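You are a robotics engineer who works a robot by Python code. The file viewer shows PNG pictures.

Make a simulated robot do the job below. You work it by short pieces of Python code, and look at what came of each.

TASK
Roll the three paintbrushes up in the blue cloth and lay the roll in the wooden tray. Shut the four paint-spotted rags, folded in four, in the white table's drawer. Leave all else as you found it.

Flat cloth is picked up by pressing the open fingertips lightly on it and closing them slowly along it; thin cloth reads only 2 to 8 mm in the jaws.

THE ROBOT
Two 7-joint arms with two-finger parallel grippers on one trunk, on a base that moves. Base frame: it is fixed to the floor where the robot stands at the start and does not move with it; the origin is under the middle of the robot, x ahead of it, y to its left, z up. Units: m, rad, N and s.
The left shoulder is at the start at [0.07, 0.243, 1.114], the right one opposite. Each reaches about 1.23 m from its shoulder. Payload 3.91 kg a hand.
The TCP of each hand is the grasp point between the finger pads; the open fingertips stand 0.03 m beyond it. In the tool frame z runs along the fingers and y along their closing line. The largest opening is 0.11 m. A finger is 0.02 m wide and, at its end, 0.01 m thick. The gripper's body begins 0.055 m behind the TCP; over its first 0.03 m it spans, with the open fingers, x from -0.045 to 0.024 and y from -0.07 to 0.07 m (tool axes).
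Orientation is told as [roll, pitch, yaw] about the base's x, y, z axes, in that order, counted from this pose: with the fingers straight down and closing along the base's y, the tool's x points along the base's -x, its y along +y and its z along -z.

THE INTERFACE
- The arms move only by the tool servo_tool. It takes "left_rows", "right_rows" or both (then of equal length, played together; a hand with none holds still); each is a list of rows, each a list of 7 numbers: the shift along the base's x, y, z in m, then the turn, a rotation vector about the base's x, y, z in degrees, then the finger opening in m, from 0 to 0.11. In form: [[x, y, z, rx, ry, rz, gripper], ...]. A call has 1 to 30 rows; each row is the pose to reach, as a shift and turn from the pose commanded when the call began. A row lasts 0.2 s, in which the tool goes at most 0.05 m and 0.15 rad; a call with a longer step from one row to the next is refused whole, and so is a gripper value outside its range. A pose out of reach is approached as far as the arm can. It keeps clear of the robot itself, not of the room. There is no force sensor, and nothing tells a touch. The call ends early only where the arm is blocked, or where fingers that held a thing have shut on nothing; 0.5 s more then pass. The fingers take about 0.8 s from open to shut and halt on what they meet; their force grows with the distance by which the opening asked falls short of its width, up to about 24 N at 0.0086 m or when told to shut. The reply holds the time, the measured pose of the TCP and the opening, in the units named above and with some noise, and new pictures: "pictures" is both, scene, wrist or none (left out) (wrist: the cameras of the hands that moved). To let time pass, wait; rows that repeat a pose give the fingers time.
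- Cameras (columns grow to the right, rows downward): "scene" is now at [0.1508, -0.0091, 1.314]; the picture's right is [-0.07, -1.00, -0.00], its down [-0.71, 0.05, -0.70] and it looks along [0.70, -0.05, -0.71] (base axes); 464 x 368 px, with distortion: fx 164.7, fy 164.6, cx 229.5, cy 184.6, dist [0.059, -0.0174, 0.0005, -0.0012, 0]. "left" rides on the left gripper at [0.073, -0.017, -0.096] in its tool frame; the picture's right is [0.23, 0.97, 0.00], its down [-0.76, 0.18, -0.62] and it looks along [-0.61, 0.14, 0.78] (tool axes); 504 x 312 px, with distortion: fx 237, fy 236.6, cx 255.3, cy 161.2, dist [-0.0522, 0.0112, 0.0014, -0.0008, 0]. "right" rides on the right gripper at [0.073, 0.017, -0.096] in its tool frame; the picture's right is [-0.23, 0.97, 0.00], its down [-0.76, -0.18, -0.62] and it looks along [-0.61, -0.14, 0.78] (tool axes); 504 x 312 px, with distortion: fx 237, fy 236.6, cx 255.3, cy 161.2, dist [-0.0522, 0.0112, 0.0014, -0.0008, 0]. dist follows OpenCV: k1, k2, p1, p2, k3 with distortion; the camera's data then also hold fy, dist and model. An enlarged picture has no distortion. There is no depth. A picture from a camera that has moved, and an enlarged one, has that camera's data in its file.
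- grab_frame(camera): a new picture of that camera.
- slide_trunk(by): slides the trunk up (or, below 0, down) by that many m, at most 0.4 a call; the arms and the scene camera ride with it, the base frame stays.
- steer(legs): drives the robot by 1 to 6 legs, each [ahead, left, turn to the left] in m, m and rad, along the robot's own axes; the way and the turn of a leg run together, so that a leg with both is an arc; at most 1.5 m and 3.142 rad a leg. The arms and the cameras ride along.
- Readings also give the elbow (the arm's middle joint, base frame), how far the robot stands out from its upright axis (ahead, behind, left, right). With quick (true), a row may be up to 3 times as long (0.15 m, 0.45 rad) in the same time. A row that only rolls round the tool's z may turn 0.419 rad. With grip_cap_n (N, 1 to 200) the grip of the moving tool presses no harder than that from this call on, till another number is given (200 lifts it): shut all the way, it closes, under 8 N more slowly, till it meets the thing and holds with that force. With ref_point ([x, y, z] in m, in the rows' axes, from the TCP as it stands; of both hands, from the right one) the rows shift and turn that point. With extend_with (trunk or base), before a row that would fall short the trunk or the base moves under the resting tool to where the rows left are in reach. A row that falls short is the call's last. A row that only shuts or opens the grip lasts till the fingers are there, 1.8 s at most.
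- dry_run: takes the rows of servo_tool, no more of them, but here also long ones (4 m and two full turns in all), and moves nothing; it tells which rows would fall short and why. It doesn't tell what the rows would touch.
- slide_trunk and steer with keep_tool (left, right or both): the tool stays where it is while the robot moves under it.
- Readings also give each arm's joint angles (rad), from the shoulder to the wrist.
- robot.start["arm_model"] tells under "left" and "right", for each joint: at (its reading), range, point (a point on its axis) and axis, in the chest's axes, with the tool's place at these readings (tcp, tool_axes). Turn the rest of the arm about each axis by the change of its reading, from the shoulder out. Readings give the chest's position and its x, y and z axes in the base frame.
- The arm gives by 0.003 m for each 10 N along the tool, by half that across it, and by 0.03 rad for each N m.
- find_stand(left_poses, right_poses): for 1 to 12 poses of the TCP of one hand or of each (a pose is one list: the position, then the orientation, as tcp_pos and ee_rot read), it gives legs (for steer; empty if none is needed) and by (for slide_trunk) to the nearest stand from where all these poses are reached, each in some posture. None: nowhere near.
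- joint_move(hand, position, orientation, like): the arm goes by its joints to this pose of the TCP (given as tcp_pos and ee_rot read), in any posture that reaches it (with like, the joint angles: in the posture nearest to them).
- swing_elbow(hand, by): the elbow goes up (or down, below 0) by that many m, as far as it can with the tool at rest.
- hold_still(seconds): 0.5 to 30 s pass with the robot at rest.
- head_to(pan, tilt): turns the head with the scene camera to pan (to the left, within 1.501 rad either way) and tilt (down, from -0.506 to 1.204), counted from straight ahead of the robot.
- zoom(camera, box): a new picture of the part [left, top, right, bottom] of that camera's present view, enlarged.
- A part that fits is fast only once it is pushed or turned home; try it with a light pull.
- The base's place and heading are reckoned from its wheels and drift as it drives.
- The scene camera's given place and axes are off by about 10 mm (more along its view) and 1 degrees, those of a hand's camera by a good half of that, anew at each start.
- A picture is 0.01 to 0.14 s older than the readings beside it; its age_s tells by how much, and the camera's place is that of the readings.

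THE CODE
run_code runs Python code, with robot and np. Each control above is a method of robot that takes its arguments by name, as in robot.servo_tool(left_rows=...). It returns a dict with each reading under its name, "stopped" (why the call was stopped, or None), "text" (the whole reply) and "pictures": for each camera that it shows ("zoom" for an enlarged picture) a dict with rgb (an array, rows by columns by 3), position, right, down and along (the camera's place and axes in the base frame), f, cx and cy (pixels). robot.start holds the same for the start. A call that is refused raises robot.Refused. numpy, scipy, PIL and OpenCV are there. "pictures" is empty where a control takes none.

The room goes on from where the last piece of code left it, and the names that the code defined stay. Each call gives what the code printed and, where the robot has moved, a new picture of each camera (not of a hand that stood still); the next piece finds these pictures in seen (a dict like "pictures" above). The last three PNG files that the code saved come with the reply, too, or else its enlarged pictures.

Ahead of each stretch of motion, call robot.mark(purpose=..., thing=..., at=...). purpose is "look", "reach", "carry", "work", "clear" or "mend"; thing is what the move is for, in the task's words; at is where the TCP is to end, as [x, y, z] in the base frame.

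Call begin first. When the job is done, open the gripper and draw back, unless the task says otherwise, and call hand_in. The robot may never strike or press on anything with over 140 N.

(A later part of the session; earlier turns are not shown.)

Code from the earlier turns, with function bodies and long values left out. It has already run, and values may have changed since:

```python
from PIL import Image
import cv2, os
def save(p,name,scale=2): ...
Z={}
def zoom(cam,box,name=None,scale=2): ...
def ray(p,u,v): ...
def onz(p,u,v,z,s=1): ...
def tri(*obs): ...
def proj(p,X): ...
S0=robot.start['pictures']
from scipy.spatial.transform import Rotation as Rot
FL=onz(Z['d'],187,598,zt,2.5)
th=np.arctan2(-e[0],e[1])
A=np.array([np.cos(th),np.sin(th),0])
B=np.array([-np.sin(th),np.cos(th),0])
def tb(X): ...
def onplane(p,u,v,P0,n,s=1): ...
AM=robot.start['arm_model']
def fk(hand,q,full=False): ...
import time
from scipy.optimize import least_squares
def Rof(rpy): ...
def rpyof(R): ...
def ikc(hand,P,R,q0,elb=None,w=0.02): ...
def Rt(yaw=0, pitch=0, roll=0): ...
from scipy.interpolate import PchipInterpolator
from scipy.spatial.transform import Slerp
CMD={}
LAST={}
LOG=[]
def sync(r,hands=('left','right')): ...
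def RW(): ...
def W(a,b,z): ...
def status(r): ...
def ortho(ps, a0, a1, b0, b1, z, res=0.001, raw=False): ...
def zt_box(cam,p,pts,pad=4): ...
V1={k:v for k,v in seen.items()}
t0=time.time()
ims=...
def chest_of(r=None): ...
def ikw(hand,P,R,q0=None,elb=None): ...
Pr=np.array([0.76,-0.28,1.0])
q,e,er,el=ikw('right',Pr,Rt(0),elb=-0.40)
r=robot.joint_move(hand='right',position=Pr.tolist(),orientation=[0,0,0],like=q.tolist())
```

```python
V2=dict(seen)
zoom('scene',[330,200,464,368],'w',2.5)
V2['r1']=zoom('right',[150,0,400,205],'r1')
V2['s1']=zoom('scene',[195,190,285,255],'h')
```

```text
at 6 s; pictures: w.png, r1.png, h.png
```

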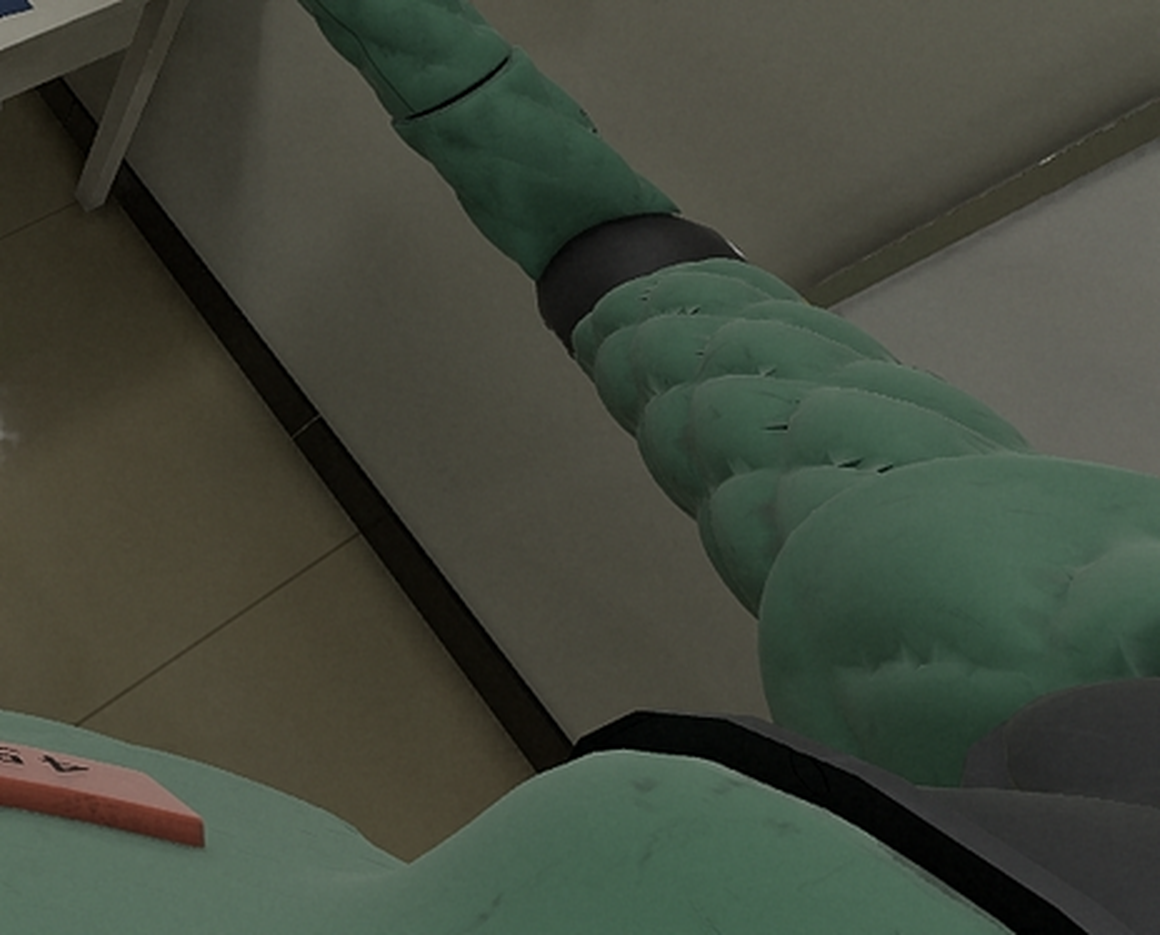

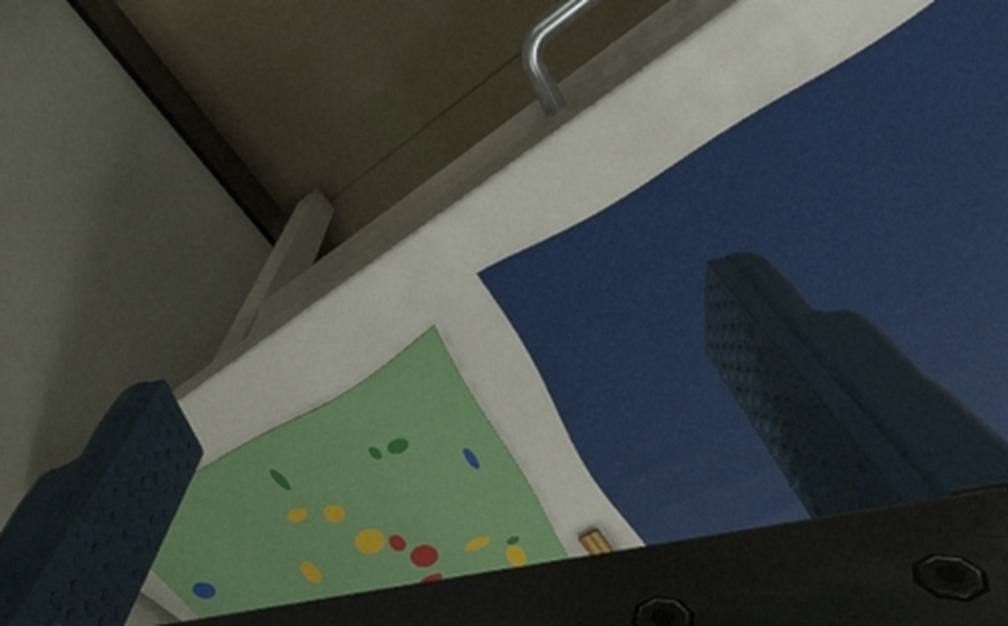

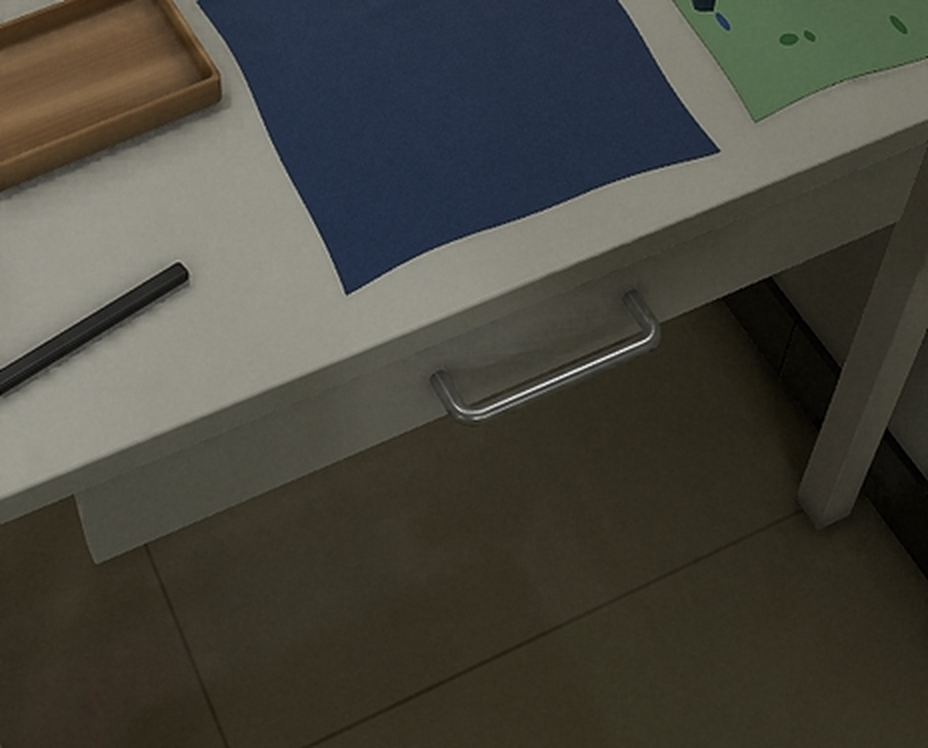

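```python
print(tb(onz(Z['w'],535,770,0,2.5)),tb(onz(Z['w'],295,435,0,2.5)),tb(onz(Z['w'],165,290,0,2.5)))
def leg_to(a,b,head):
    x,y,h=LAST['robot x, y, heading'];d=W(a,b,0)[:2]-[x,y];c,s=np.cos(h),np.sin(h);d=np.array([c*d[0]+s*d[1],-s*d[0]+c*d[1]]);w=head-h
    if abs(w)<1e-4: return [float(d[0]),float(d[1]),0.0]
    V=np.array([[np.sin(w)/w,-(1-np.cos(w))/w],[(1-np.cos(w))/w,np.sin(w)/w]]);u=np.linalg.solve(V,d);return [float(u[0]),float(u[1]),float(w)]
leg=leg_to(-0.48,-0.27,th);print(leg)
robot.mark(purpose='reach',thing='paintbrushes',at=W(0.28,-0.55,1.0).tolist())
r=robot.steer(legs=[leg]);sync(r);status(r);print(r['robot x, y, heading'],tb(np.array(r['robot x, y, heading'])))
```

```text
[-0.8352 -0.9272  0.    ] [-0.4083 -0.9419  0.    ] [-0.1355 -0.9091  0.    ]
[0.18890763006703026, -0.20625029758508853, 0.3890378926209537]
t 8.9 stopped None
left tb [0.3508 0.0465 1.1114] dev [0. 0. 0.] rdev [0. 0. 0.] g 0.11 elb [-0.07  0.28  1.12] q [ 0.8   0.64 -0.6   1.66  0.95 -1.99  0.59]
right tb [ 0.2841 -0.5503  0.9997] dev [0. 0. 0.] rdev [0. 0. 0.] g 0.11 elb [-0.13 -0.79  1.04] q [ 0.55  0.58 -0.52  1.78  0.79 -1.95  0.59]
chest [0.2444, -0.1614, 1.4126] out [0.9, 0.27, 0.65, 0.62]
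[0.2295, -0.1654, 0.386] [-0.477  -0.2721  0.386 ]
at 9 s; pictures: scene, right, left
```

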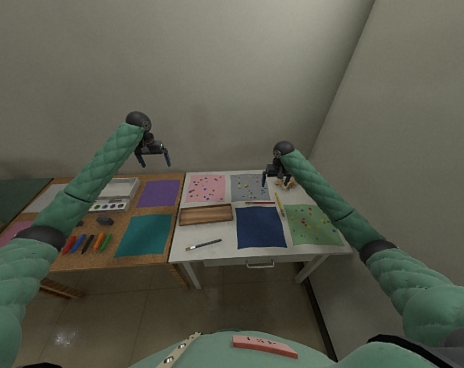

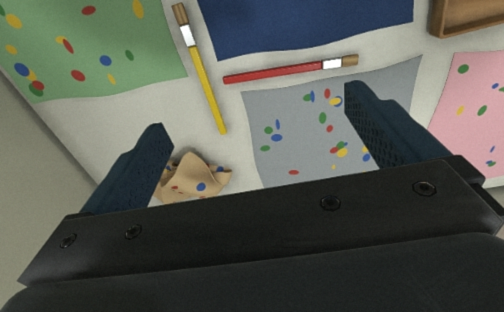

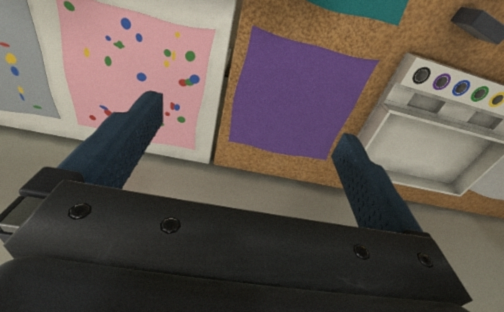

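```python
V3=dict(seen)
V3['s1']=zoom('scene',[178,168,258,232]);V3['s2']=zoom('scene',[226,168,306,232]);V3['s3']=zoom('scene',[268,192,358,262]);V3['s4']=zoom('scene',[165,200,255,270]);V3['s5']=zoom('scene',[222,200,302,275])
V3['r1']=zoom('right',[0,0,250,200]);V3['r2']=zoom('right',[200,0,504,200]);V3['l1']=zoom('left',[0,0,240,180])
views=[ # cam, stand, pics
 ('scene',1,[V3['s4'],V3['s5'],V3['s1'],V3['s2'],V3['s3']]),
 ('scene',0,[Z['d'],Z['b'],Z['c']]),('scene',0,[V1['s1'],V1['s2']]),
 ('left',0,[V1['left'],V1['l1'],V1['l2']]),('right',0,[V1['right'],V1['r1']]),('right',0,[V2['right'],V2['r1']]),
 ('left',1,[V3['left'],V3['l1']]),('right',1,[V3['right'],V3['r1'],V3['r2']]),('left',0,[S0['left']]),('right',0,[S0['right']])]
EXT=(-0.05,0.7,-1,0.05)
ref=ortho(views[0][2],*EXT,0.765,0.001);Image.fromarray(ref).save('o.png')
def o2t(u,v,ext=EXT,res=0.001): return ext[1]-v*res,ext[3]-u*res
```

```text
at 9 s; pictures: o.png
```

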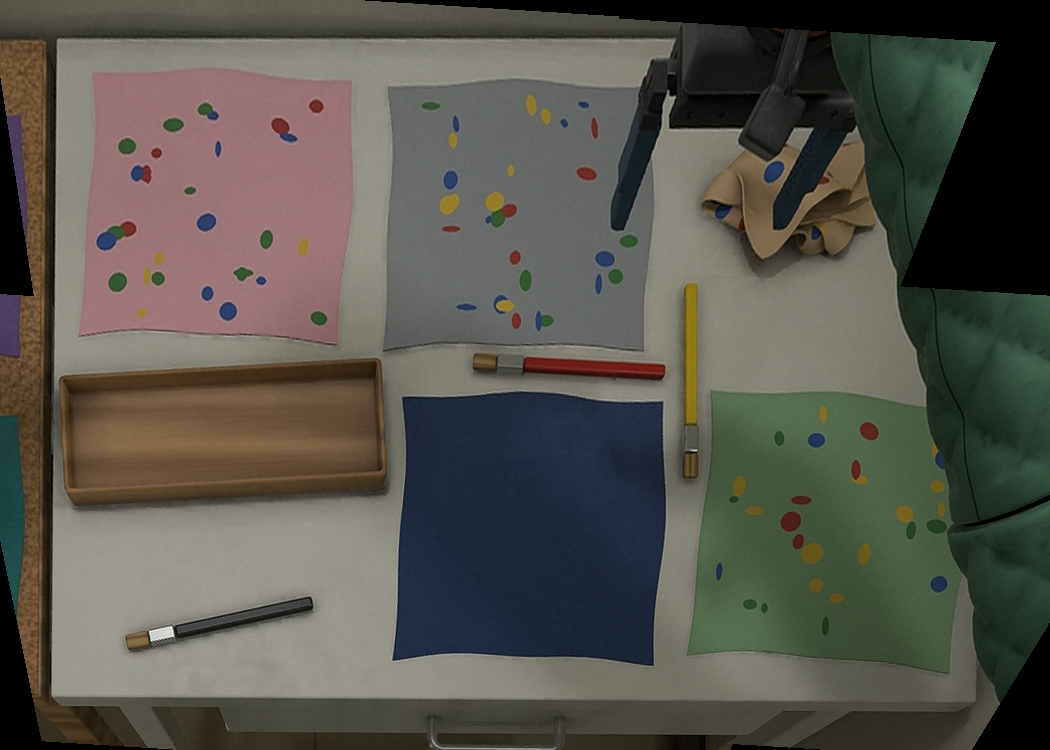

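```python
FEAT=[(316,106),(281,128),(207,111),(174,125),(127,146),(141,173),(218,149),(206,222),(110,238),(266,239),(117,282),(157,278),(243,274),(228,311),(318,318),(190,190),
(430,106),(455,130),(450,180),(497,207),(537,110),(586,173),(515,258),(526,281),(605,259),(615,277),(466,307),(504,305),(543,321),(590,118),
(779,438),(816,440),(869,431),(856,472),(791,521),(812,552),(719,571),(753,604),(825,625),(864,554),(905,516),(738,490),(938,584),(826,592),
(403,398),(663,402),(393,660),(653,665),(688,655),(712,391),(80,336),(337,345),(352,81),(389,87),(94,72)]
def chroma(im):
    l=np.log(im.astype(np.float32)+8);return cv2.GaussianBlur(np.dstack([l[...,0]-l[...,1],l[...,2]-l[...,1],0.6*l.mean(2)]),(0,0),1.0)
def match(refim,im,feats,hw=20,sr=28,thr=0.85):
    a=chroma(refim);b=chroma(im);out={}
    for i,(u,v) in enumerate(feats):
        if min(u,v)<hw+sr or v+hw+sr>=a.shape[0] or u+hw+sr>=a.shape[1]: continue
        res=cv2.matchTemplate(b[v-hw-sr:v+hw+sr+1,u-hw-sr:u+hw+sr+1],a[v-hw:v+hw+1,u-hw:u+hw+1],cv2.TM_CCOEFF_NORMED)
        _,m,_,(x,y)=cv2.minMaxLoc(res)
        if m>thr and 0<x<2*sr and 0<y<2*sr:
            dx=0.5*(res[y,x-1]-res[y,x+1])/(res[y,x-1]-2*res[y,x]+res[y,x+1]);dy=0.5*(res[y-1,x]-res[y+1,x])/(res[y-1,x]-2*res[y,x]+res[y+1,x])
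            out[i]=(u+x-sr+dx,v+y-sr+dy)
    return out
def camM(p):
    M=np.array([p['right'],p['down'],p['along']],float).T;U,_,Vt=np.linalg.svd(M);return U@Vt
OBS=[]
def addview(cam,stand,ps):
    im=ortho(ps,*EXT,0.765,0.001);m=match(ref,im,FEAT);p=ps[0];M=camM(p);o=np.array(p['position'])
    for i,(u,v) in m.items():
        X=W(*o2t(u,v),0.765);d=M.T@(X-o);OBS.append((cam,stand,o,M,i,d/np.linalg.norm(d),len(VW)))
    VW.append(cam);print(cam,stand,len(m))
VW=[]
for v in views: addview(*v)
CI={'scene':0,'left':1,'right':2}
def solveBA():
    n=len(FEAT);nv=len(VW);X0=np.array([W(*o2t(u,v),0)[:2] for u,v in FEAT])
    ci=np.array([CI[o[0]] for o in OBS]);st=np.array([o[1] for o in OBS]);O=np.array([o[2] for o in OBS]);M=np.array([o[3] for o in OBS]);fi=np.array([o[4] for o in OBS]);Dd=np.array([o[5] for o in OBS]);vi=np.array([o[6] for o in OBS])
    def f(x,ret=False):
        c=x[:18].reshape(3,6);z=x[18];dr=x[19:22];X=X0+x[22:22+2*n].reshape(n,2);pv=x[22+2*n:].reshape(nv,6)
        cc=c[ci]+pv[vi]
        o=O+np.einsum('nij,nj->ni',M,cc[:,:3]);d=np.einsum('nij,nj->ni',M,Rot.from_rotvec(cc[:,3:]).apply(Dd))
        P=(o+d*((z-o[:,2])/d[:,2])[:,None])[:,:2]
        cs,sn=np.cos(dr[2]),np.sin(dr[2]);P0=P@np.array([[cs,sn],[-sn,cs]])+dr[:2]
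        P=np.where(st[:,None]==0,P0,P);e=(P-X[fi])
        if ret: return e
        sg=np.array([[.007,.007,.012,.012,.012,.012]]+[[.004,.004,.006,.007,.007,.007]]*2)
        e=e/0.0006;e=e/np.sqrt(np.sqrt(1+(e**2).sum(1,keepdims=True)/4))
        return np.concatenate([e.ravel(),(c/sg).ravel(),dr/[.01,.01,.015],x[22:22+2*n]/0.1,(pv/[.0006,.0006,.0006,.002,.002,.002]).ravel()])
    x0=np.zeros(22+2*n+6*nv);x0[18]=0.765
    s=least_squares(f,x0,x_scale=0.01);e=f(s.x,True);cov=np.linalg.inv(s.jac.T@s.jac);sd=np.sqrt(np.diag(cov))
    print('rms',np.sqrt((e**2).mean()),'z',s.x[18],sd[18],'drift',s.x[19:22]);print(s.x[:18].reshape(3,6));print(sd[:18].reshape(3,6))
    return s.x
xb=solveBA()
```

```text
scene 1 55
scene 0 42
scene 0 54
left 0 23
right 0 19
right 0 11
left 1 16
right 1 19
left 0 0
right 0 0
rms 0.00043819354886129265 z 0.7583000038775659 0.0038043018448314808 drift [ 0.0006 -0.003   0.0049]
[[ 0.0016  0.0049  0.0034 -0.0035 -0.0063  0.0034]
 [ 0.0004 -0.0024 -0.0001  0.0016 -0.0059 -0.0024]
 [ 0.0007  0.0045 -0.0002 -0.0012 -0.0016  0.0026]]
[[0.0034 0.0029 0.0042 0.0015 0.0031 0.0029]
 [0.0029 0.0029 0.004  0.0027 0.0032 0.0033]
 [0.0028 0.0028 0.004  0.0024 0.0027 0.0031]]
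at 9 s; pictures: none, as the robot has not moved
```

```python
CAL={k:xb[6*i:6*i+6].copy() for k,i in CI.items()};ZT=0.758
def cal(p,cam):
    M=camM(p);c=CAL[cam];M2=M@Rot.from_rotvec(c[3:]).as_matrix();q=dict(p)
    q['position']=np.array(p['position'])+M@c[:3];q['right'],q['down'],q['along']=M2.T;return q
def TP(a,b,z,yaw=0,pitch=0,roll=0,g=None,n=None): return dict(P=W(a,b,z),R=RW()@Rt(yaw,pitch,roll),g=g,n=n)
def plan(h,wps,v=0.035,w=0.11):
    Ps=[CMD[h][0]];Rs=[CMD[h][1]];gs=[CMD[h][2]];ns=[]
    for p in wps:
        g=gs[-1] if p['g'] is None else p['g']
        d=np.linalg.norm(p['P']-Ps[-1]);an=np.linalg.norm(Rot.from_matrix(p['R']@Rs[-1].T).as_rotvec())
        ns.append(p['n'] if p['n'] else max(1,int(np.ceil(max(d/v,an/w)))))
        Ps.append(p['P']);Rs.append(p['R']);gs.append(g)
    return Ps,Rs,gs,ns
def sample(Ps,Rs,gs,ns):
    T=np.concatenate([[0],np.cumsum(ns)]);t=np.arange(1,T[-1]+1)
    if len(T)>2:
        loc=np.array(Ps)@RW();P=PchipInterpolator(T,loc,axis=0)(t)@RW().T
    else: P=Ps[0]+np.outer(t/T[-1],Ps[1]-Ps[0])
    R=Slerp(T,Rot.from_matrix(np.array(Rs)))(t).as_matrix();g=np.interp(t,T,gs)
    return [(P[i],R[i],g[i]) for i in range(len(t))]
def okrows(h,tr):
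    P0,R_=CMD[h][0],CMD[h][1];bad=[]
    for i,(P,R,g) in enumerate(tr):
        if np.linalg.norm(P-P0)>0.049 or np.linalg.norm(Rot.from_matrix(R@R_.T).as_rotvec())>0.147: bad.append(i)
        P0,R_=P,R
    return bad
def trajs(left=None,right=None,v=0.035,w=0.11):
    pl={h:list(plan(h,x,v,w)) for h,x in (('left',left),('right',right)) if x}
    same=len(pl)==2 and len(pl['left'][3])==len(pl['right'][3])
    for it in range(60):
        if same:
            m=[max(a,b) for a,b in zip(pl['left'][3],pl['right'][3])];pl['left'][3]=list(m);pl['right'][3]=list(m)
        tr={h:sample(*pl[h]) for h in pl};done=True
        for h in pl:
            bad=okrows(h,tr[h])
            if bad:
                k=int(np.searchsorted(np.cumsum(pl[h][3]),bad[0]+1));pl[h][3][k]+=1;done=False
        if done: break
    N=max(len(t) for t in tr.values())
    for h in tr: tr[h]+= [tr[h][-1]]*(N-len(tr[h]))
    return tr
def torows(h,tr):
    P0,R_=CMD[h][0],CMD[h][1]
    return [[*map(float,P-P0),*map(float,np.degrees(Rot.from_matrix(R@R_.T).as_rotvec())),float(np.clip(g,0,0.11))] for P,R,g in tr]
def play(tr,quiet=False,**kw):
    N=len(next(iter(tr.values())));k=int(np.ceil(N/30));ch=int(np.ceil(N/k))
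    for s in range(0,N,ch):
        args={h+'_rows':torows(h,tr[h][s:s+ch]) for h in tr}
        r=robot.servo_tool(**args,**kw);LOG.append(r['text'])
        for h in tr: CMD[h]=list(tr[h][min(s+ch,N)-1])
        if r['stopped']:
            status(r);print(r['text']);sync(r,tuple(tr));return r
    if not quiet: status(r)
    else: LAST.update(r)
    return r
def go(left=None,right=None,v=0.035,w=0.11,dry=False,quiet=False,**kw):
    tr=trajs(left,right,v,w)
    if dry:
        N=len(next(iter(tr.values())));idx=np.unique(np.linspace(0,N-1,min(N,30)).astype(int))
        r=robot.dry_run(**{h+'_rows':torows(h,[tr[h][i] for i in idx]) for h in tr});print(N,'rows',r['text']);return r
    return play(tr,quiet,**kw)
def mark(p,t,a,b,z): robot.mark(purpose=p,thing=t,at=[round(float(x),4) for x in W(a,b,z)])
L=[TP(0.078,-0.178,0.87,-78,g=0.06)];Rr=[TP(0.32,-0.645,0.87,0,g=0.05)]
go(L,Rr,dry=True)
mark('reach','paintbrushes',0.078,-0.178,0.87)
r=go(L,Rr,v=0.04,w=0.13);print(r['text'])
```

```text
13 rows every row is in reach
t 12.2 stopped None
left tb [ 0.0768 -0.1777  0.8716] dev [-1.2  0.3  1.6] rdev [-0.1  0.3 -0. ] g 0.0602 elb [-0.12  0.29  1.08] q [ 0.7   0.69 -1.28  2.04  0.85 -1.58 -0.12]
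right tb [ 0.3194 -0.6448  0.8702] dev [-0.6  0.2  0.2] rdev [-0.1 -0.2 -0. ] g 0.0504 elb [-0.15 -0.84  1.06] q [ 0.55  0.68 -0.64  1.52  0.83 -1.63  0.45]
chest [0.2403, -0.1627, 1.4127] out [0.85, 0.27, 0.64, 0.67]
clock: 12.2
left_tcp_pos: [0.707, 0.1306, 0.8716]
left_ee_rot: [-0.005, 0.0, -0.976]
left_grip_width: 0.0602
left_joint angles: [0.698, 0.688, -1.281, 2.04, 0.853, -1.583, -0.12]
left_elbow: [0.351, 0.488, 1.083]
right_tcp_pos: [1.1076, -0.2108, 0.8702]
right_ee_rot: [-0.002, -0.003, 0.386]
right_grip_width: 0.0504
right_joint angles: [0.552, 0.681, -0.639, 1.518, 0.833, -1.628, 0.45]
right_elbow: [0.743, -0.566, 1.059]
left joints allow a turn about the tool's z of: [3.142, -3.84]
right joints allow a turn about the tool's z of: [3.491, -3.665]
trunk travel left (down, up): [-0.858, 0.082]
robot x, y, heading: [0.2291, -0.1651, 0.386]
stands out: [0.85, 0.27, 0.64, 0.67]
chest position: [0.2403, -0.1627, 1.4127]
chest axes: [[0.9247, 0.3805, -0.0084], [-0.3805, 0.9248, 0.001], [0.0081, 0.0023, 1.0]]
head pan, tilt: [-0.066, 0.785]
at 12 s; pictures: scene, right, left
```

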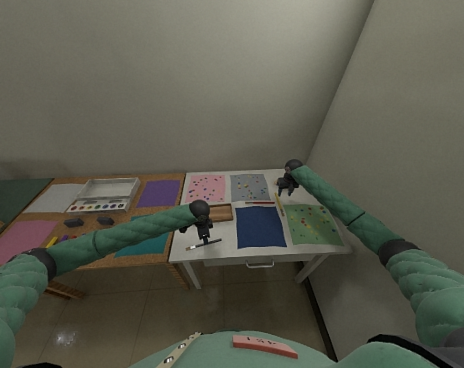

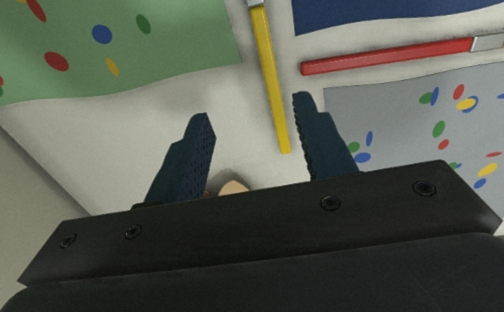

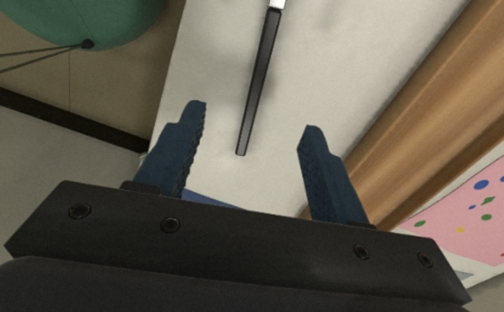

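```python
def jac(hand,q):
    m=AM[hand];R=np.eye(3);t=np.zeros(3);ax=[];pt=[]
    for i in range(7):
        p=np.array(m['point'][i]);a=np.array(m['axis'][i]);a=a/np.linalg.norm(a);pt.append(R@p+t);ax.append(R@a)
        Ri=Rot.from_rotvec(a*(q[i]-m['at'][i])).as_matrix();t=R@(p-Ri@p)+t;R=R@Ri
    P=R@np.array(m['tcp'])+t;T=R@np.array(m['tool_axes']).T
    return P,T,np.array([np.concatenate([np.cross(ax[i],P-pt[i]),ax[i]]) for i in range(7)]).T,np.array(pt)
def simpinv(hand,q,poses):
    q=np.array(q,float);c,C=chest_of();out=[]
    for P,R,*_ in poses:
        for k in range(4):
            p,T,J,pt=jac(hand,q);e=np.concatenate([C.T@(P-c)-p,Rot.from_matrix(C.T@R@T.T).as_rotvec()]);q=q+np.linalg.pinv(J,1e-3)@e
        out.append((q.copy(),tb(C@jac(hand,q)[3][3]+c)))
    return out
for h,q0,P0,P1 in [('right',[0.55,0.58,-0.52,1.78,0.79,-1.95,0.59],TP(0.284,-0.55,1.0),Rr[0]),('left',[0.8,0.64,-0.6,1.66,0.95,-1.99,0.59],TP(0.35,0.0465,1.111),L[0])]:
    print(h,simpinv(h,q0,sample([P0['P'],P1['P']],[P0['R'],P1['R']],[0,0],[13]))[-1],LAST[h+'_joint angles'])
V4=dict(seen)
V4['r1']=zoom('right',[0,0,260,200]);V4['r2']=zoom('right',[244,0,504,230]);V4['l1']=zoom('left',[370,140,504,290]);V4['l2']=zoom('left',[150,0,350,200],'l2')
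V4['s1']=zoom('scene',[178,168,258,232]);V4['s2']=zoom('scene',[226,168,306,232]);V4['s3']=zoom('scene',[268,192,358,262]);V4['s4']=zoom('scene',[165,200,255,270]);V4['s5']=zoom('scene',[222,200,302,275])
addview('right',1,[V4['right'],V4['r1'],V4['r2']]);addview('left',1,[V4['left'],V4['l1']]);addview('scene',1,[V4[k] for k in ('s4','s5','s1','s2','s3')])
xb=solveBA()
zoom('scene',[300,170,464,300],'w',2)
```

```text
right (array([ 0.5083,  0.6094, -0.5271,  1.4902,  0.75  , -1.6802,  0.3807]), array([-0.1529, -0.807 ,  1.0325])) [0.552, 0.681, -0.639, 1.518, 0.833, -1.628, 0.45]
left (array([ 0.5415,  0.6284, -1.0914,  2.0215,  0.7653, -1.6852, -0.2272]), array([-0.1563,  0.2634,  1.0296])) [0.698, 0.688, -1.281, 2.04, 0.853, -1.583, -0.12]
right 1 8
left 1 6
scene 1 53
rms 0.0004044937511900552 z 0.7581756186055483 0.003495707715720416 drift [ 0.0006 -0.0031  0.0054]
[[ 0.0018  0.0045  0.0042 -0.0034 -0.0073  0.0029]
 [ 0.0011 -0.0018  0.0005  0.0016 -0.0059 -0.0028]
 [ 0.0014  0.0047  0.0005 -0.0017 -0.0006  0.0018]]
[[0.0024 0.0025 0.003  0.0014 0.0027 0.0025]
 [0.0015 0.0022 0.0028 0.0021 0.0026 0.0028]
 [0.0021 0.0025 0.0033 0.0022 0.0024 0.0028]]
at 12 s; pictures: l2.png, w.png
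```

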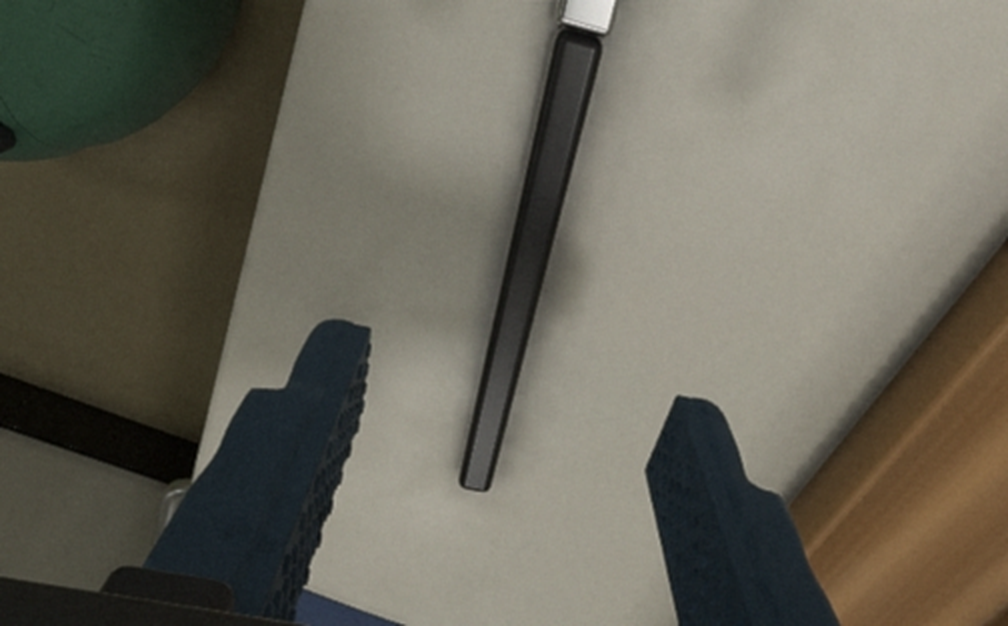

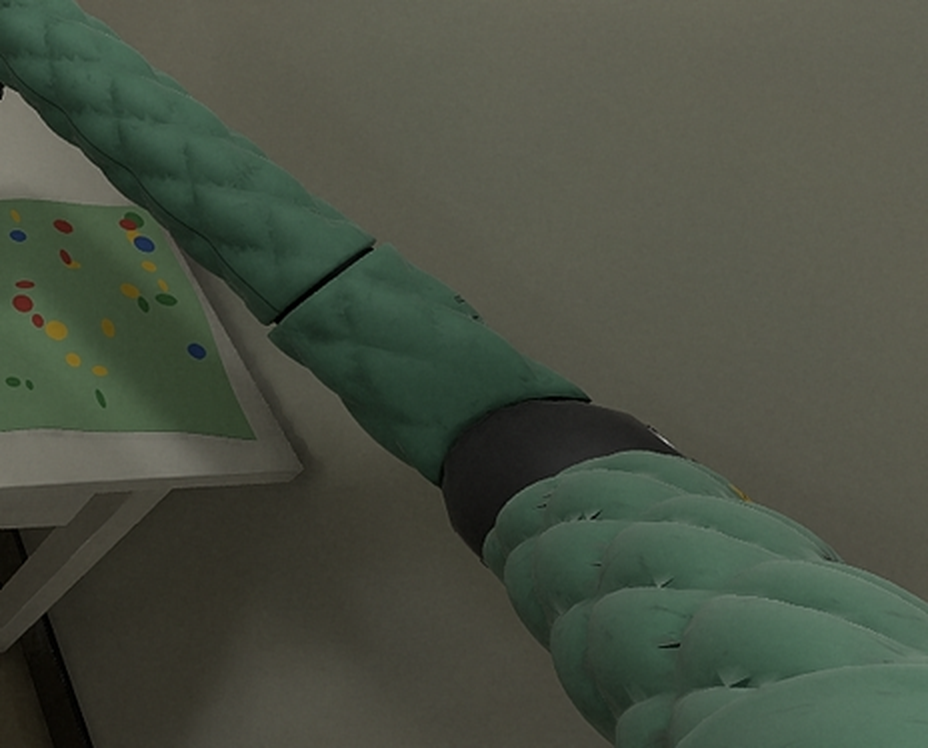

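```python
CAL={k:xb[6*i:6*i+6].copy() for k,i in CI.items()}
def grid(im,ext,res,step=0.02,col=(255,255,255)):
    im=im.copy();a0,a1,b0,b1=ext;ov=im.copy()
    for a in np.arange(np.ceil(a0/step)*step,a1,step):
        y=int(round((a1-a)/res));cv2.line(ov,(0,y),(im.shape[1],y),col,1)
    for b in np.arange(np.ceil(b0/step)*step,b1,step):
        x=int(round((b1-b)/res));cv2.line(ov,(x,0),(x,im.shape[0]),col,1)
    im=cv2.addWeighted(im,0.8,ov,0.2,0)
    for a in np.arange(np.ceil(a0/step)*step,a1,step): cv2.putText(im,'%.2f'%a,(0,int((a1-a)/res)+4),0,0.38,(255,255,0),1)
    for b in np.arange(np.ceil(b0/step)*step,b1,step): cv2.putText(im,('%.2f'%b).replace('0.','.'),(int((b1-b)/res)-16,im.shape[0]-4),0,0.38,(255,255,0),1)
    return im
def bright(im,g=0.8): return (255*(im/255.)**g).astype(np.uint8)
def OV(ps,cam,ext,z,res=0.0005,step=0.02): return grid(bright(ortho([cal(p,cam) for p in ps],*ext,z,res)),ext,res,step)
e1=(0.0,0.16,-0.3,-0.04);e2=(0.2,0.44,-0.7,-0.4)
i1=np.hstack([OV([V4['s4']],'scene',e1,ZT+0.006),OV([V4['left'],V4['l2']],'left',e1,ZT+0.006)])
i2=np.hstack([OV([V4['s2']],'scene',e2,ZT+0.006),OV([V4['right'],V4['r1'],V4['r2']],'right',e2,ZT+0.006)])
Image.fromarray(i1).save('o1.png');Image.fromarray(i2).save('o2.png')
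mark('reach','paintbrushes',0.078,-0.178,0.87)
r=robot.slide_trunk(by=0.07,keep_tool='both');status(r);print(r['text'])
```

```text
t 13.9 stopped None
left tb [ 0.0763 -0.1768  0.8711] dev [-1.7  1.2  1.1] rdev [-0.1  0.3 -0. ] g 0.0602 elb [-0.13  0.28  1.14] q [ 0.66  0.67 -1.33  1.94  0.79 -1.48 -0.15]
right tb [ 0.3194 -0.6445  0.8694] dev [-0.6  0.5 -0.6] rdev [-0.1 -0.2 -0. ] g 0.0504 elb [-0.16 -0.82  1.11] q [ 0.52  0.64 -0.67  1.42  0.8  -1.52  0.42]
chest [0.2406, -0.1626, 1.4831] out [0.85, 0.27, 0.63, 0.65]
clock: 13.9
left_tcp_pos: [0.7062, 0.1312, 0.8711]
left_ee_rot: [-0.005, 0.0, -0.976]
left_grip_width: 0.0602
left_joint angles: [0.656, 0.668, -1.33, 1.937, 0.791, -1.482, -0.15]
left_elbow: [0.3431, 0.475, 1.135]
right_tcp_pos: [1.1075, -0.2105, 0.8694]
right_ee_rot: [-0.002, -0.003, 0.386]
right_grip_width: 0.0504
right_joint angles: [0.525, 0.644, -0.672, 1.415, 0.796, -1.522, 0.415]
right_elbow: [0.733, -0.552, 1.112]
trunk travel left (down, up): [-0.928, 0.012]
robot x, y, heading: [0.2291, -0.1651, 0.386]
stands out: [0.85, 0.27, 0.63, 0.65]
chest position: [0.2406, -0.1626, 1.4831]
chest axes: [[0.9247, 0.3806, -0.0082], [-0.3806, 0.9247, 0.001], [0.008, 0.0023, 1.0]]
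head pan, tilt: [-0.066, 0.785]
at 14 s; pictures: scene, o1.png, o2.png
```

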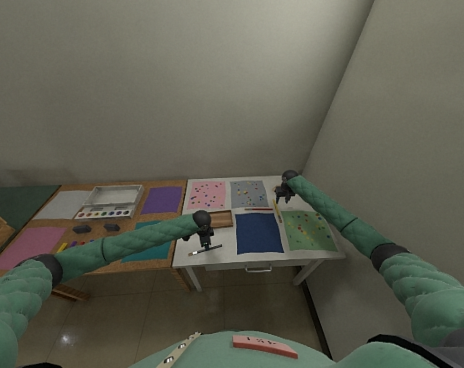

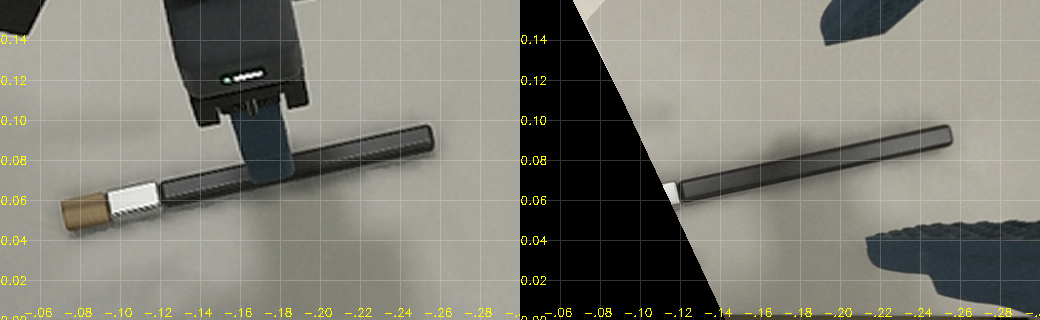

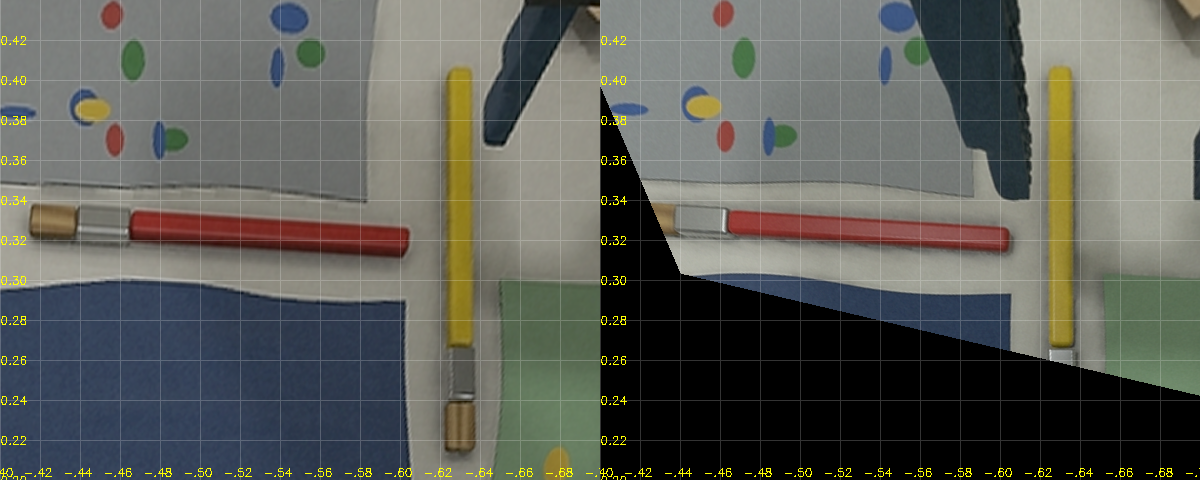

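```python
def crop(p,box,s=4):
    im=bright(np.asarray(p['rgb']),0.55);x0,y0,x1,y1=box
    im=cv2.resize(im[y0:y1,x0:x1],None,fx=s,fy=s,interpolation=cv2.INTER_CUBIC)
    for x in range((x0+9)//10*10,x1,10): cv2.line(im,(int((x-x0+.5)*s),0),(int((x-x0+.5)*s),8),(255,255,0));cv2.putText(im,str(x),(int((x-x0)*s)-10,20),0,0.35,(255,255,0))
    for y in range((y0+9)//10*10,y1,10): cv2.line(im,(0,int((y-y0+.5)*s)),(8,int((y-y0+.5)*s)),(255,255,0));cv2.putText(im,str(y),(10,int((y-y0)*s)+6),0,0.35,(255,255,0))
    return im
zr=zoom('right',[180,80,330,150]);zl=zoom('left',[180,85,330,160])
save(dict(rgb=bright(zr['rgb'],0.55)),'a.png',2);save(dict(rgb=bright(zl['rgb'],0.55)),'b.png',2)
def tool2w(h,X,r=None):
    r=r or LAST;return np.array(r[h+'_tcp_pos'])+np.atleast_2d(X)@Rof(r[h+'_ee_rot']).T
for h,p in (('right',zr),('left',zl)):
    g=LAST[h+'_grip_width']/2;pts=np.array([[sx*0.01,sy*g,0.03] for sy in(-1,1) for sx in (1,-1)])
    print(h,(proj(cal(p,h),tool2w(h,pts))*2+.5).round(0).tolist())
Image.fromarray(np.hstack([crop(V2['r1'],(335,110,415,190),6),crop(V2['r1'],(40,175,120,255),6)])).save('c.png')
```

```text
right [[195.0, 325.0], [266.0, 503.0], [747.0, 205.0], [776.0, 401.0]]
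left [[196.0, 206.0], [173.0, 399.0], [859.0, 347.0], [785.0, 519.0]]
at 14 s; pictures: a.png, b.png, c.png
```

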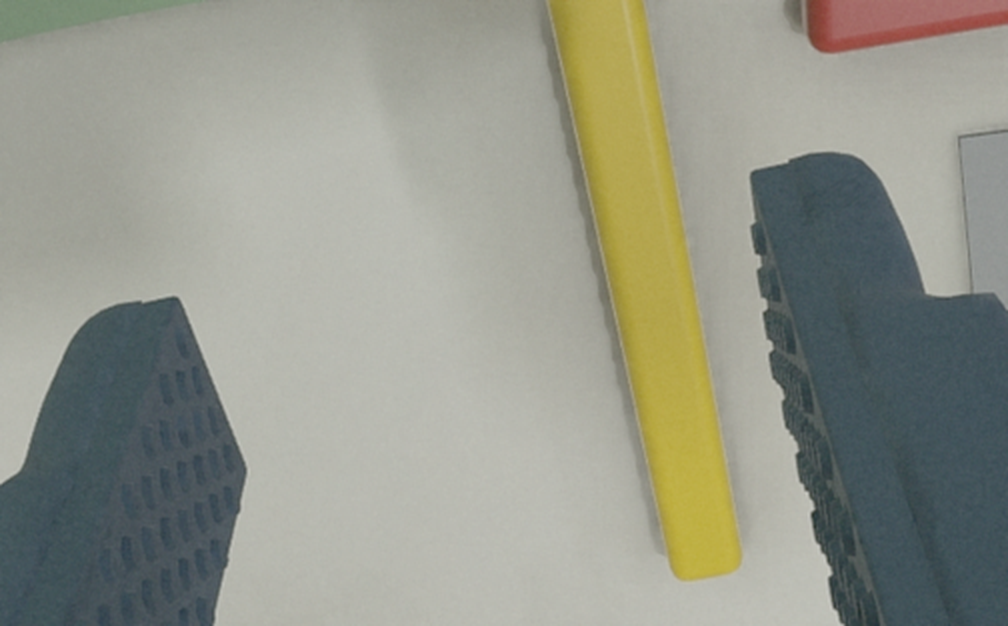

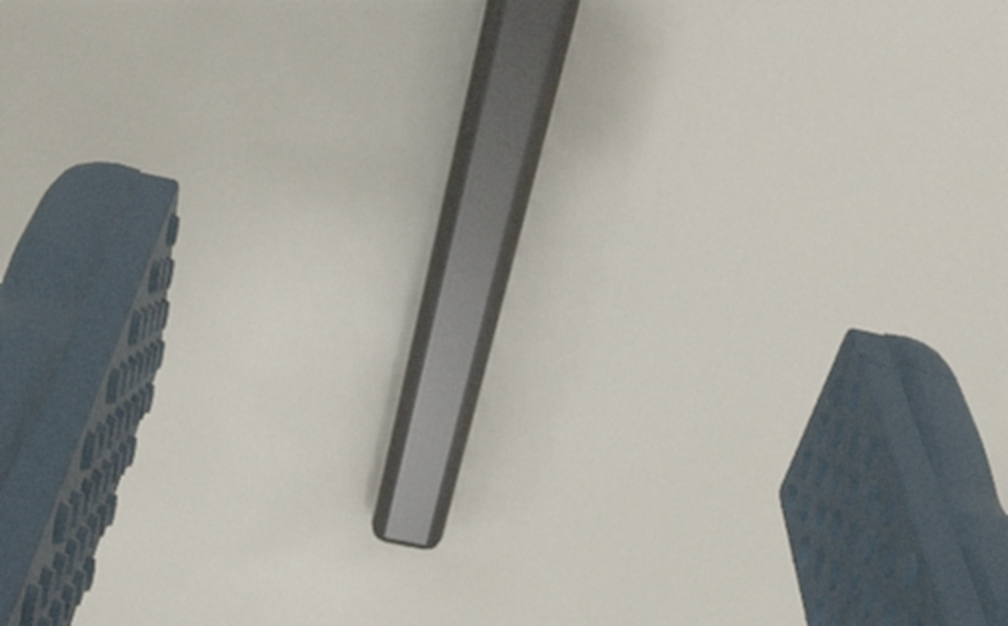

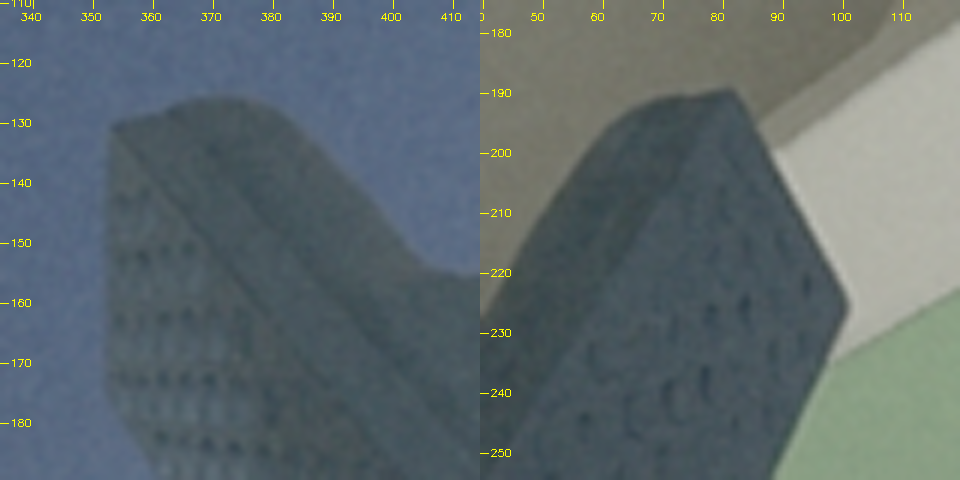

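```python
def camdir(p,u,v,s=1):
    o,d=ray(p,(u+.5)/s-.5,(v+.5)/s-.5);return camM(p).T@d
CT={}
for h in ('left','right'):
    os_=[];Ms=[]
    for p,r_ in ((S0[h],robot.start),(zr if h=='right' else zl,LAST)):
        Rr_=Rof(r_[h+'_ee_rot']);os_.append(Rr_.T@(np.array(p['position'])-r_[h+'_tcp_pos']));Ms.append(Rr_.T@camM(p))
    print(h,os_,np.degrees(Rot.from_matrix(Ms[0]@Ms[1].T).as_rotvec()));CT[h]=(np.mean(os_,0),Rot.from_matrix(Ms).mean().as_matrix())
FO=[('right',camdir(zr,179,297,2),1,-1,.0504),('right',camdir(zr,246,469,2),-1,-1,.0504),('right',camdir(zr,751,171,2),1,1,.0504),
('right',camdir(V2['r1'],353,130.5),1,1,.11),('right',camdir(V2['r1'],82,189.3),1,-1,.11),('right',camdir(V2['r1'],101,225.5),-1,-1,.11),
('left',camdir(zl,179,181,2),1,-1,.0602),('left',camdir(zl,849,329,2),1,1,.0602),('left',camdir(zl,779,494,2),-1,1,.0602),
('left',camdir(S0['left'],326,188,2),1,-1,.11)]
def solveBA():
    n=len(FEAT);nv=len(VW);X0=np.array([W(*o2t(u,v),0)[:2] for u,v in FEAT])
    ci=np.array([CI[o[0]] for o in OBS]);st=np.array([o[1] for o in OBS]);O=np.array([o[2] for o in OBS]);M=np.array([o[3] for o in OBS]);fi=np.array([o[4] for o in OBS]);Dd=np.array([o[5] for o in OBS]);vi=np.array([o[6] for o in OBS])
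    def f(x,ret=False):
        c=x[:18].reshape(3,6);z=x[18];dr=x[19:22];fg=x[22:25];X=X0+x[25:25+2*n].reshape(n,2);pv=x[25+2*n:].reshape(nv,6)
        cc=c[ci]+pv[vi]
        o=O+np.einsum('nij,nj->ni',M,cc[:,:3]);d=np.einsum('nij,nj->ni',M,Rot.from_rotvec(cc[:,3:]).apply(Dd))
        P=(o+d*((z-o[:,2])/d[:,2])[:,None])[:,:2]
        cs,sn=np.cos(dr[2]),np.sin(dr[2]);P0=P@np.array([[cs,sn],[-sn,cs]])+dr[:2]
        P=np.where(st[:,None]==0,P0,P);e=(P-X[fi]);ef=[]
        for h,dd,sx,sy,g in FO:
            o_,M_=CT[h];k=c[CI[h]];oo=o_+M_@k[:3];dv=M_@Rot.from_rotvec(k[3:]).apply(dd)
            Q=np.array([sx*(0.01+fg[0]),sy*(g/2+fg[1]),0.03+fg[2]]);ef.append((oo+dv*(Q[2]-oo[2])/dv[2]-Q)[:2])
        ef=np.array(ef)
        if ret: return e,ef
        sg=np.array([[.007,.007,.012,.012,.012,.012]]+[[.004,.004,.006,.007,.007,.007]]*2)
        e=e/0.0006;e=e/np.sqrt(np.sqrt(1+(e**2).sum(1,keepdims=True)/4))
        return np.concatenate([e.ravel(),ef.ravel()/0.0003,fg/[.001,.001,.0005],(c/sg).ravel(),dr/[.01,.01,.015],x[25:25+2*n]/0.1,(pv/[.0006,.0006,.0006,.002,.002,.002]).ravel()])
    x0=np.zeros(25+2*n+6*nv);x0[18]=0.76
    s=least_squares(f,x0,x_scale=0.01);e,ef=f(s.x,True);cov=np.linalg.inv(s.jac.T@s.jac);sd=np.sqrt(np.diag(cov))
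    print('rms',np.sqrt((e**2).mean()),np.sqrt((ef**2).mean()),'z',s.x[18],sd[18],'drift',s.x[19:22],'fg',s.x[22:25]);print(s.x[:18].reshape(3,6));print(sd[:18].reshape(3,6))
    return s.x
xb=solveBA()
CAL={k:xb[6*i:6*i+6].copy() for k,i in CI.items()};ZT=float(xb[18])-0.001
i1=np.hstack([OV([V4['s4']],'scene',e1,ZT+0.008),OV([V4['left'],V4['l2']],'left',e1,ZT+0.008)])
i2=np.hstack([OV([V4['s2']],'scene',e2,ZT+0.008),OV([V4['right'],V4['r1'],V4['r2']],'right',e2,ZT+0.008)])
Image.fromarray(i1).save('o1.png');Image.fromarray(i2).save('o2.png')
Image.fromarray(OV([V3[k] for k in ('s4','s5','s1','s2','s3')],'scene',(-0.04,0.36,-0.66,-0.0),ZT,0.0006)).save('o3.png')
```

```text
left [array([ 0.0731, -0.0175, -0.0967]), array([ 0.0726, -0.0178, -0.0966])] [-0.0016 -0.0156  0.0303]
right [array([ 0.074 ,  0.0166, -0.0959]), array([ 0.0741,  0.0172, -0.0961])] [-0.015   0.0558 -0.1059]
rms 0.0004069946549390287 9.246744356798996e-05 z 0.759722242747431 0.0011294765222248308 drift [ 0.0007 -0.0031  0.0053] fg [-0.0004  0.0008  0.0001]
[[ 0.0036  0.002   0.0039 -0.0033 -0.0101  0.0007]
 [ 0.0016  0.0009 -0.0006  0.0022 -0.0031 -0.0055]
 [ 0.0021  0.0075  0.0011 -0.0025  0.0019 -0.0005]]
[[0.0015 0.0011 0.0012 0.0014 0.0017 0.0013]
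 [0.0003 0.0004 0.0011 0.0018 0.0016 0.0014]
 [0.0003 0.0005 0.001  0.0021 0.0015 0.0013]]
at 14 s; pictures: o1.png, o2.png, o3.png
```

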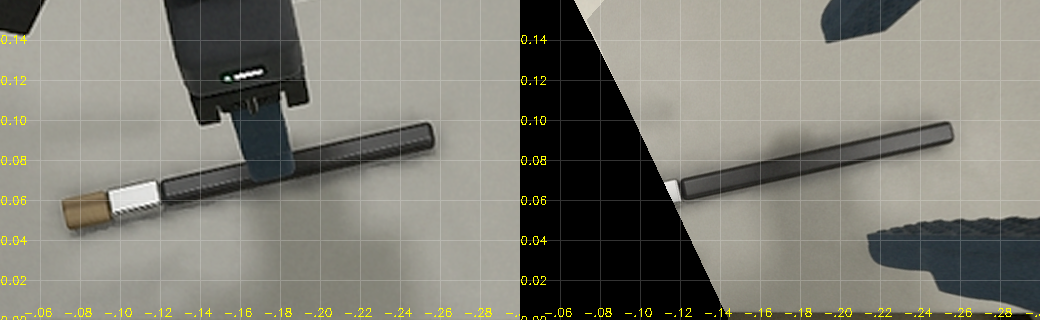

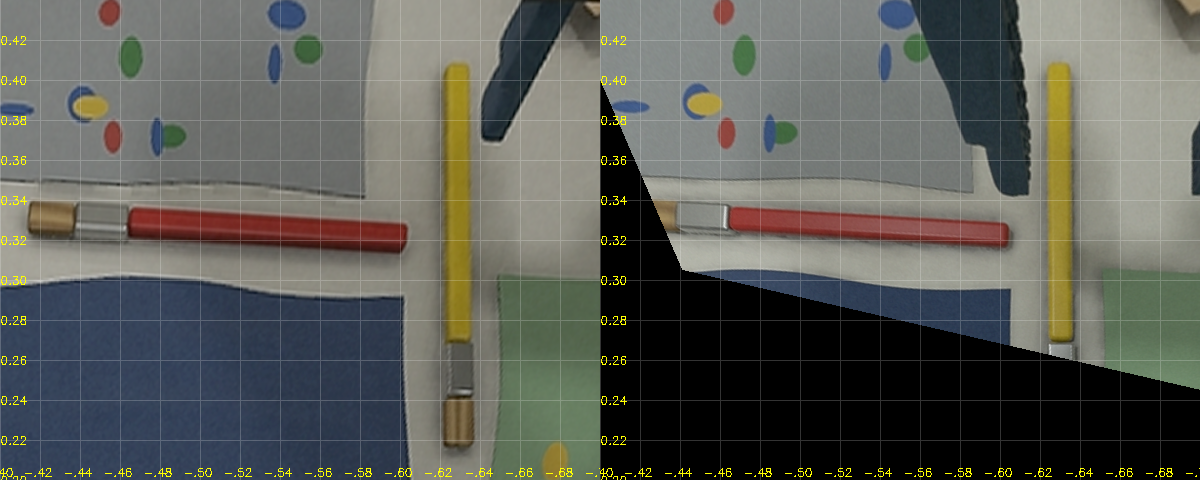

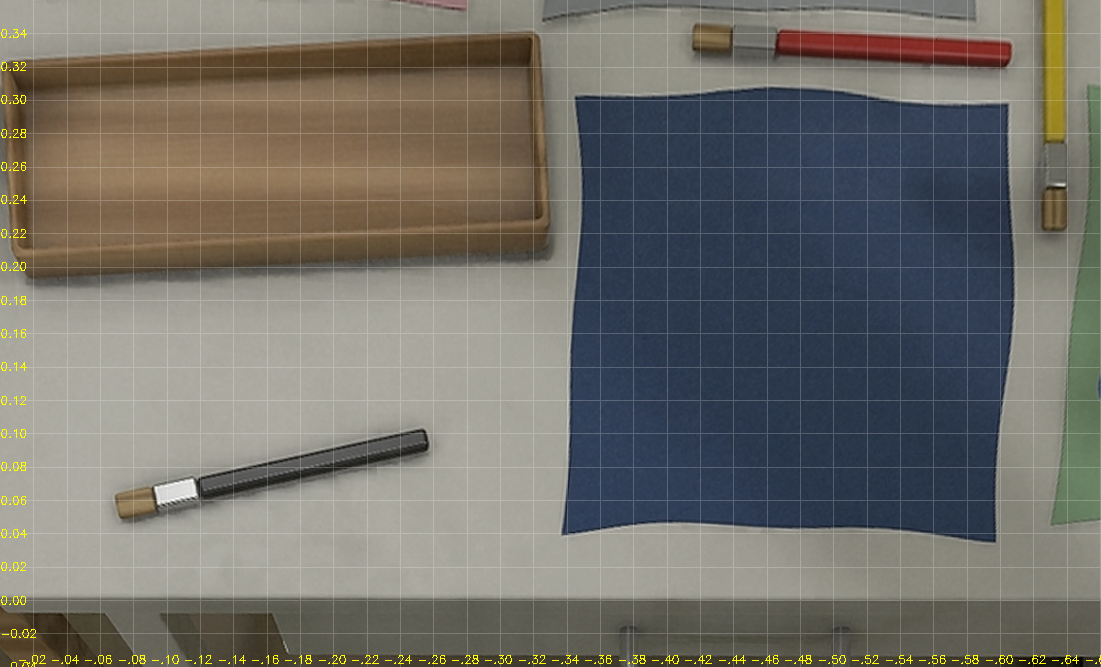

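```python
ZT=0.7587;Z0=ZT+0.03   # TCP height at which upright fingertips touch the table
QL=[]
def qlog(r): QL.append({k:r[k] for k in r if k not in('pictures','text')})
qlog(LAST)
mark('reach','paintbrushes',0.0755,-0.164,Z0+0.004)
L=[TP(0.0755,-0.164,0.825,-79.1,g=0.035),TP(0.0755,-0.164,Z0+0.004,-79.1,n=3),TP(0.0755,-0.164,Z0+0.004,-79.1,g=0.0,n=1)]
Rr=[TP(0.313,-0.628,0.825,0,g=0.026),TP(0.313,-0.628,Z0+0.003,0,n=3),TP(0.313,-0.628,Z0+0.003,0,g=0.0,n=1)]
r=go(L,Rr,v=0.025);qlog(r)
```

```text
t 16.0 stopped None
left tb [ 0.0736 -0.1627  0.7943] dev [-1.9  1.3  1.6] rdev [-0.   0.1  0.2] g 0.011 elb [-0.15  0.27  1.12] q [ 0.6   0.65 -1.36  1.82  0.73 -1.37 -0.21]
right tb [ 0.3126 -0.6273  0.792 ] dev [-0.4  0.7  0.3] rdev [ 0.  0. -0.] g 0.011 elb [-0.16 -0.79  1.09] q [ 0.5   0.58 -0.7   1.3   0.75 -1.42  0.39]
chest [0.2404, -0.1622, 1.4831] out [0.84, 0.27, 0.63, 0.62]
at 16 s; pictures: scene, right, left
```

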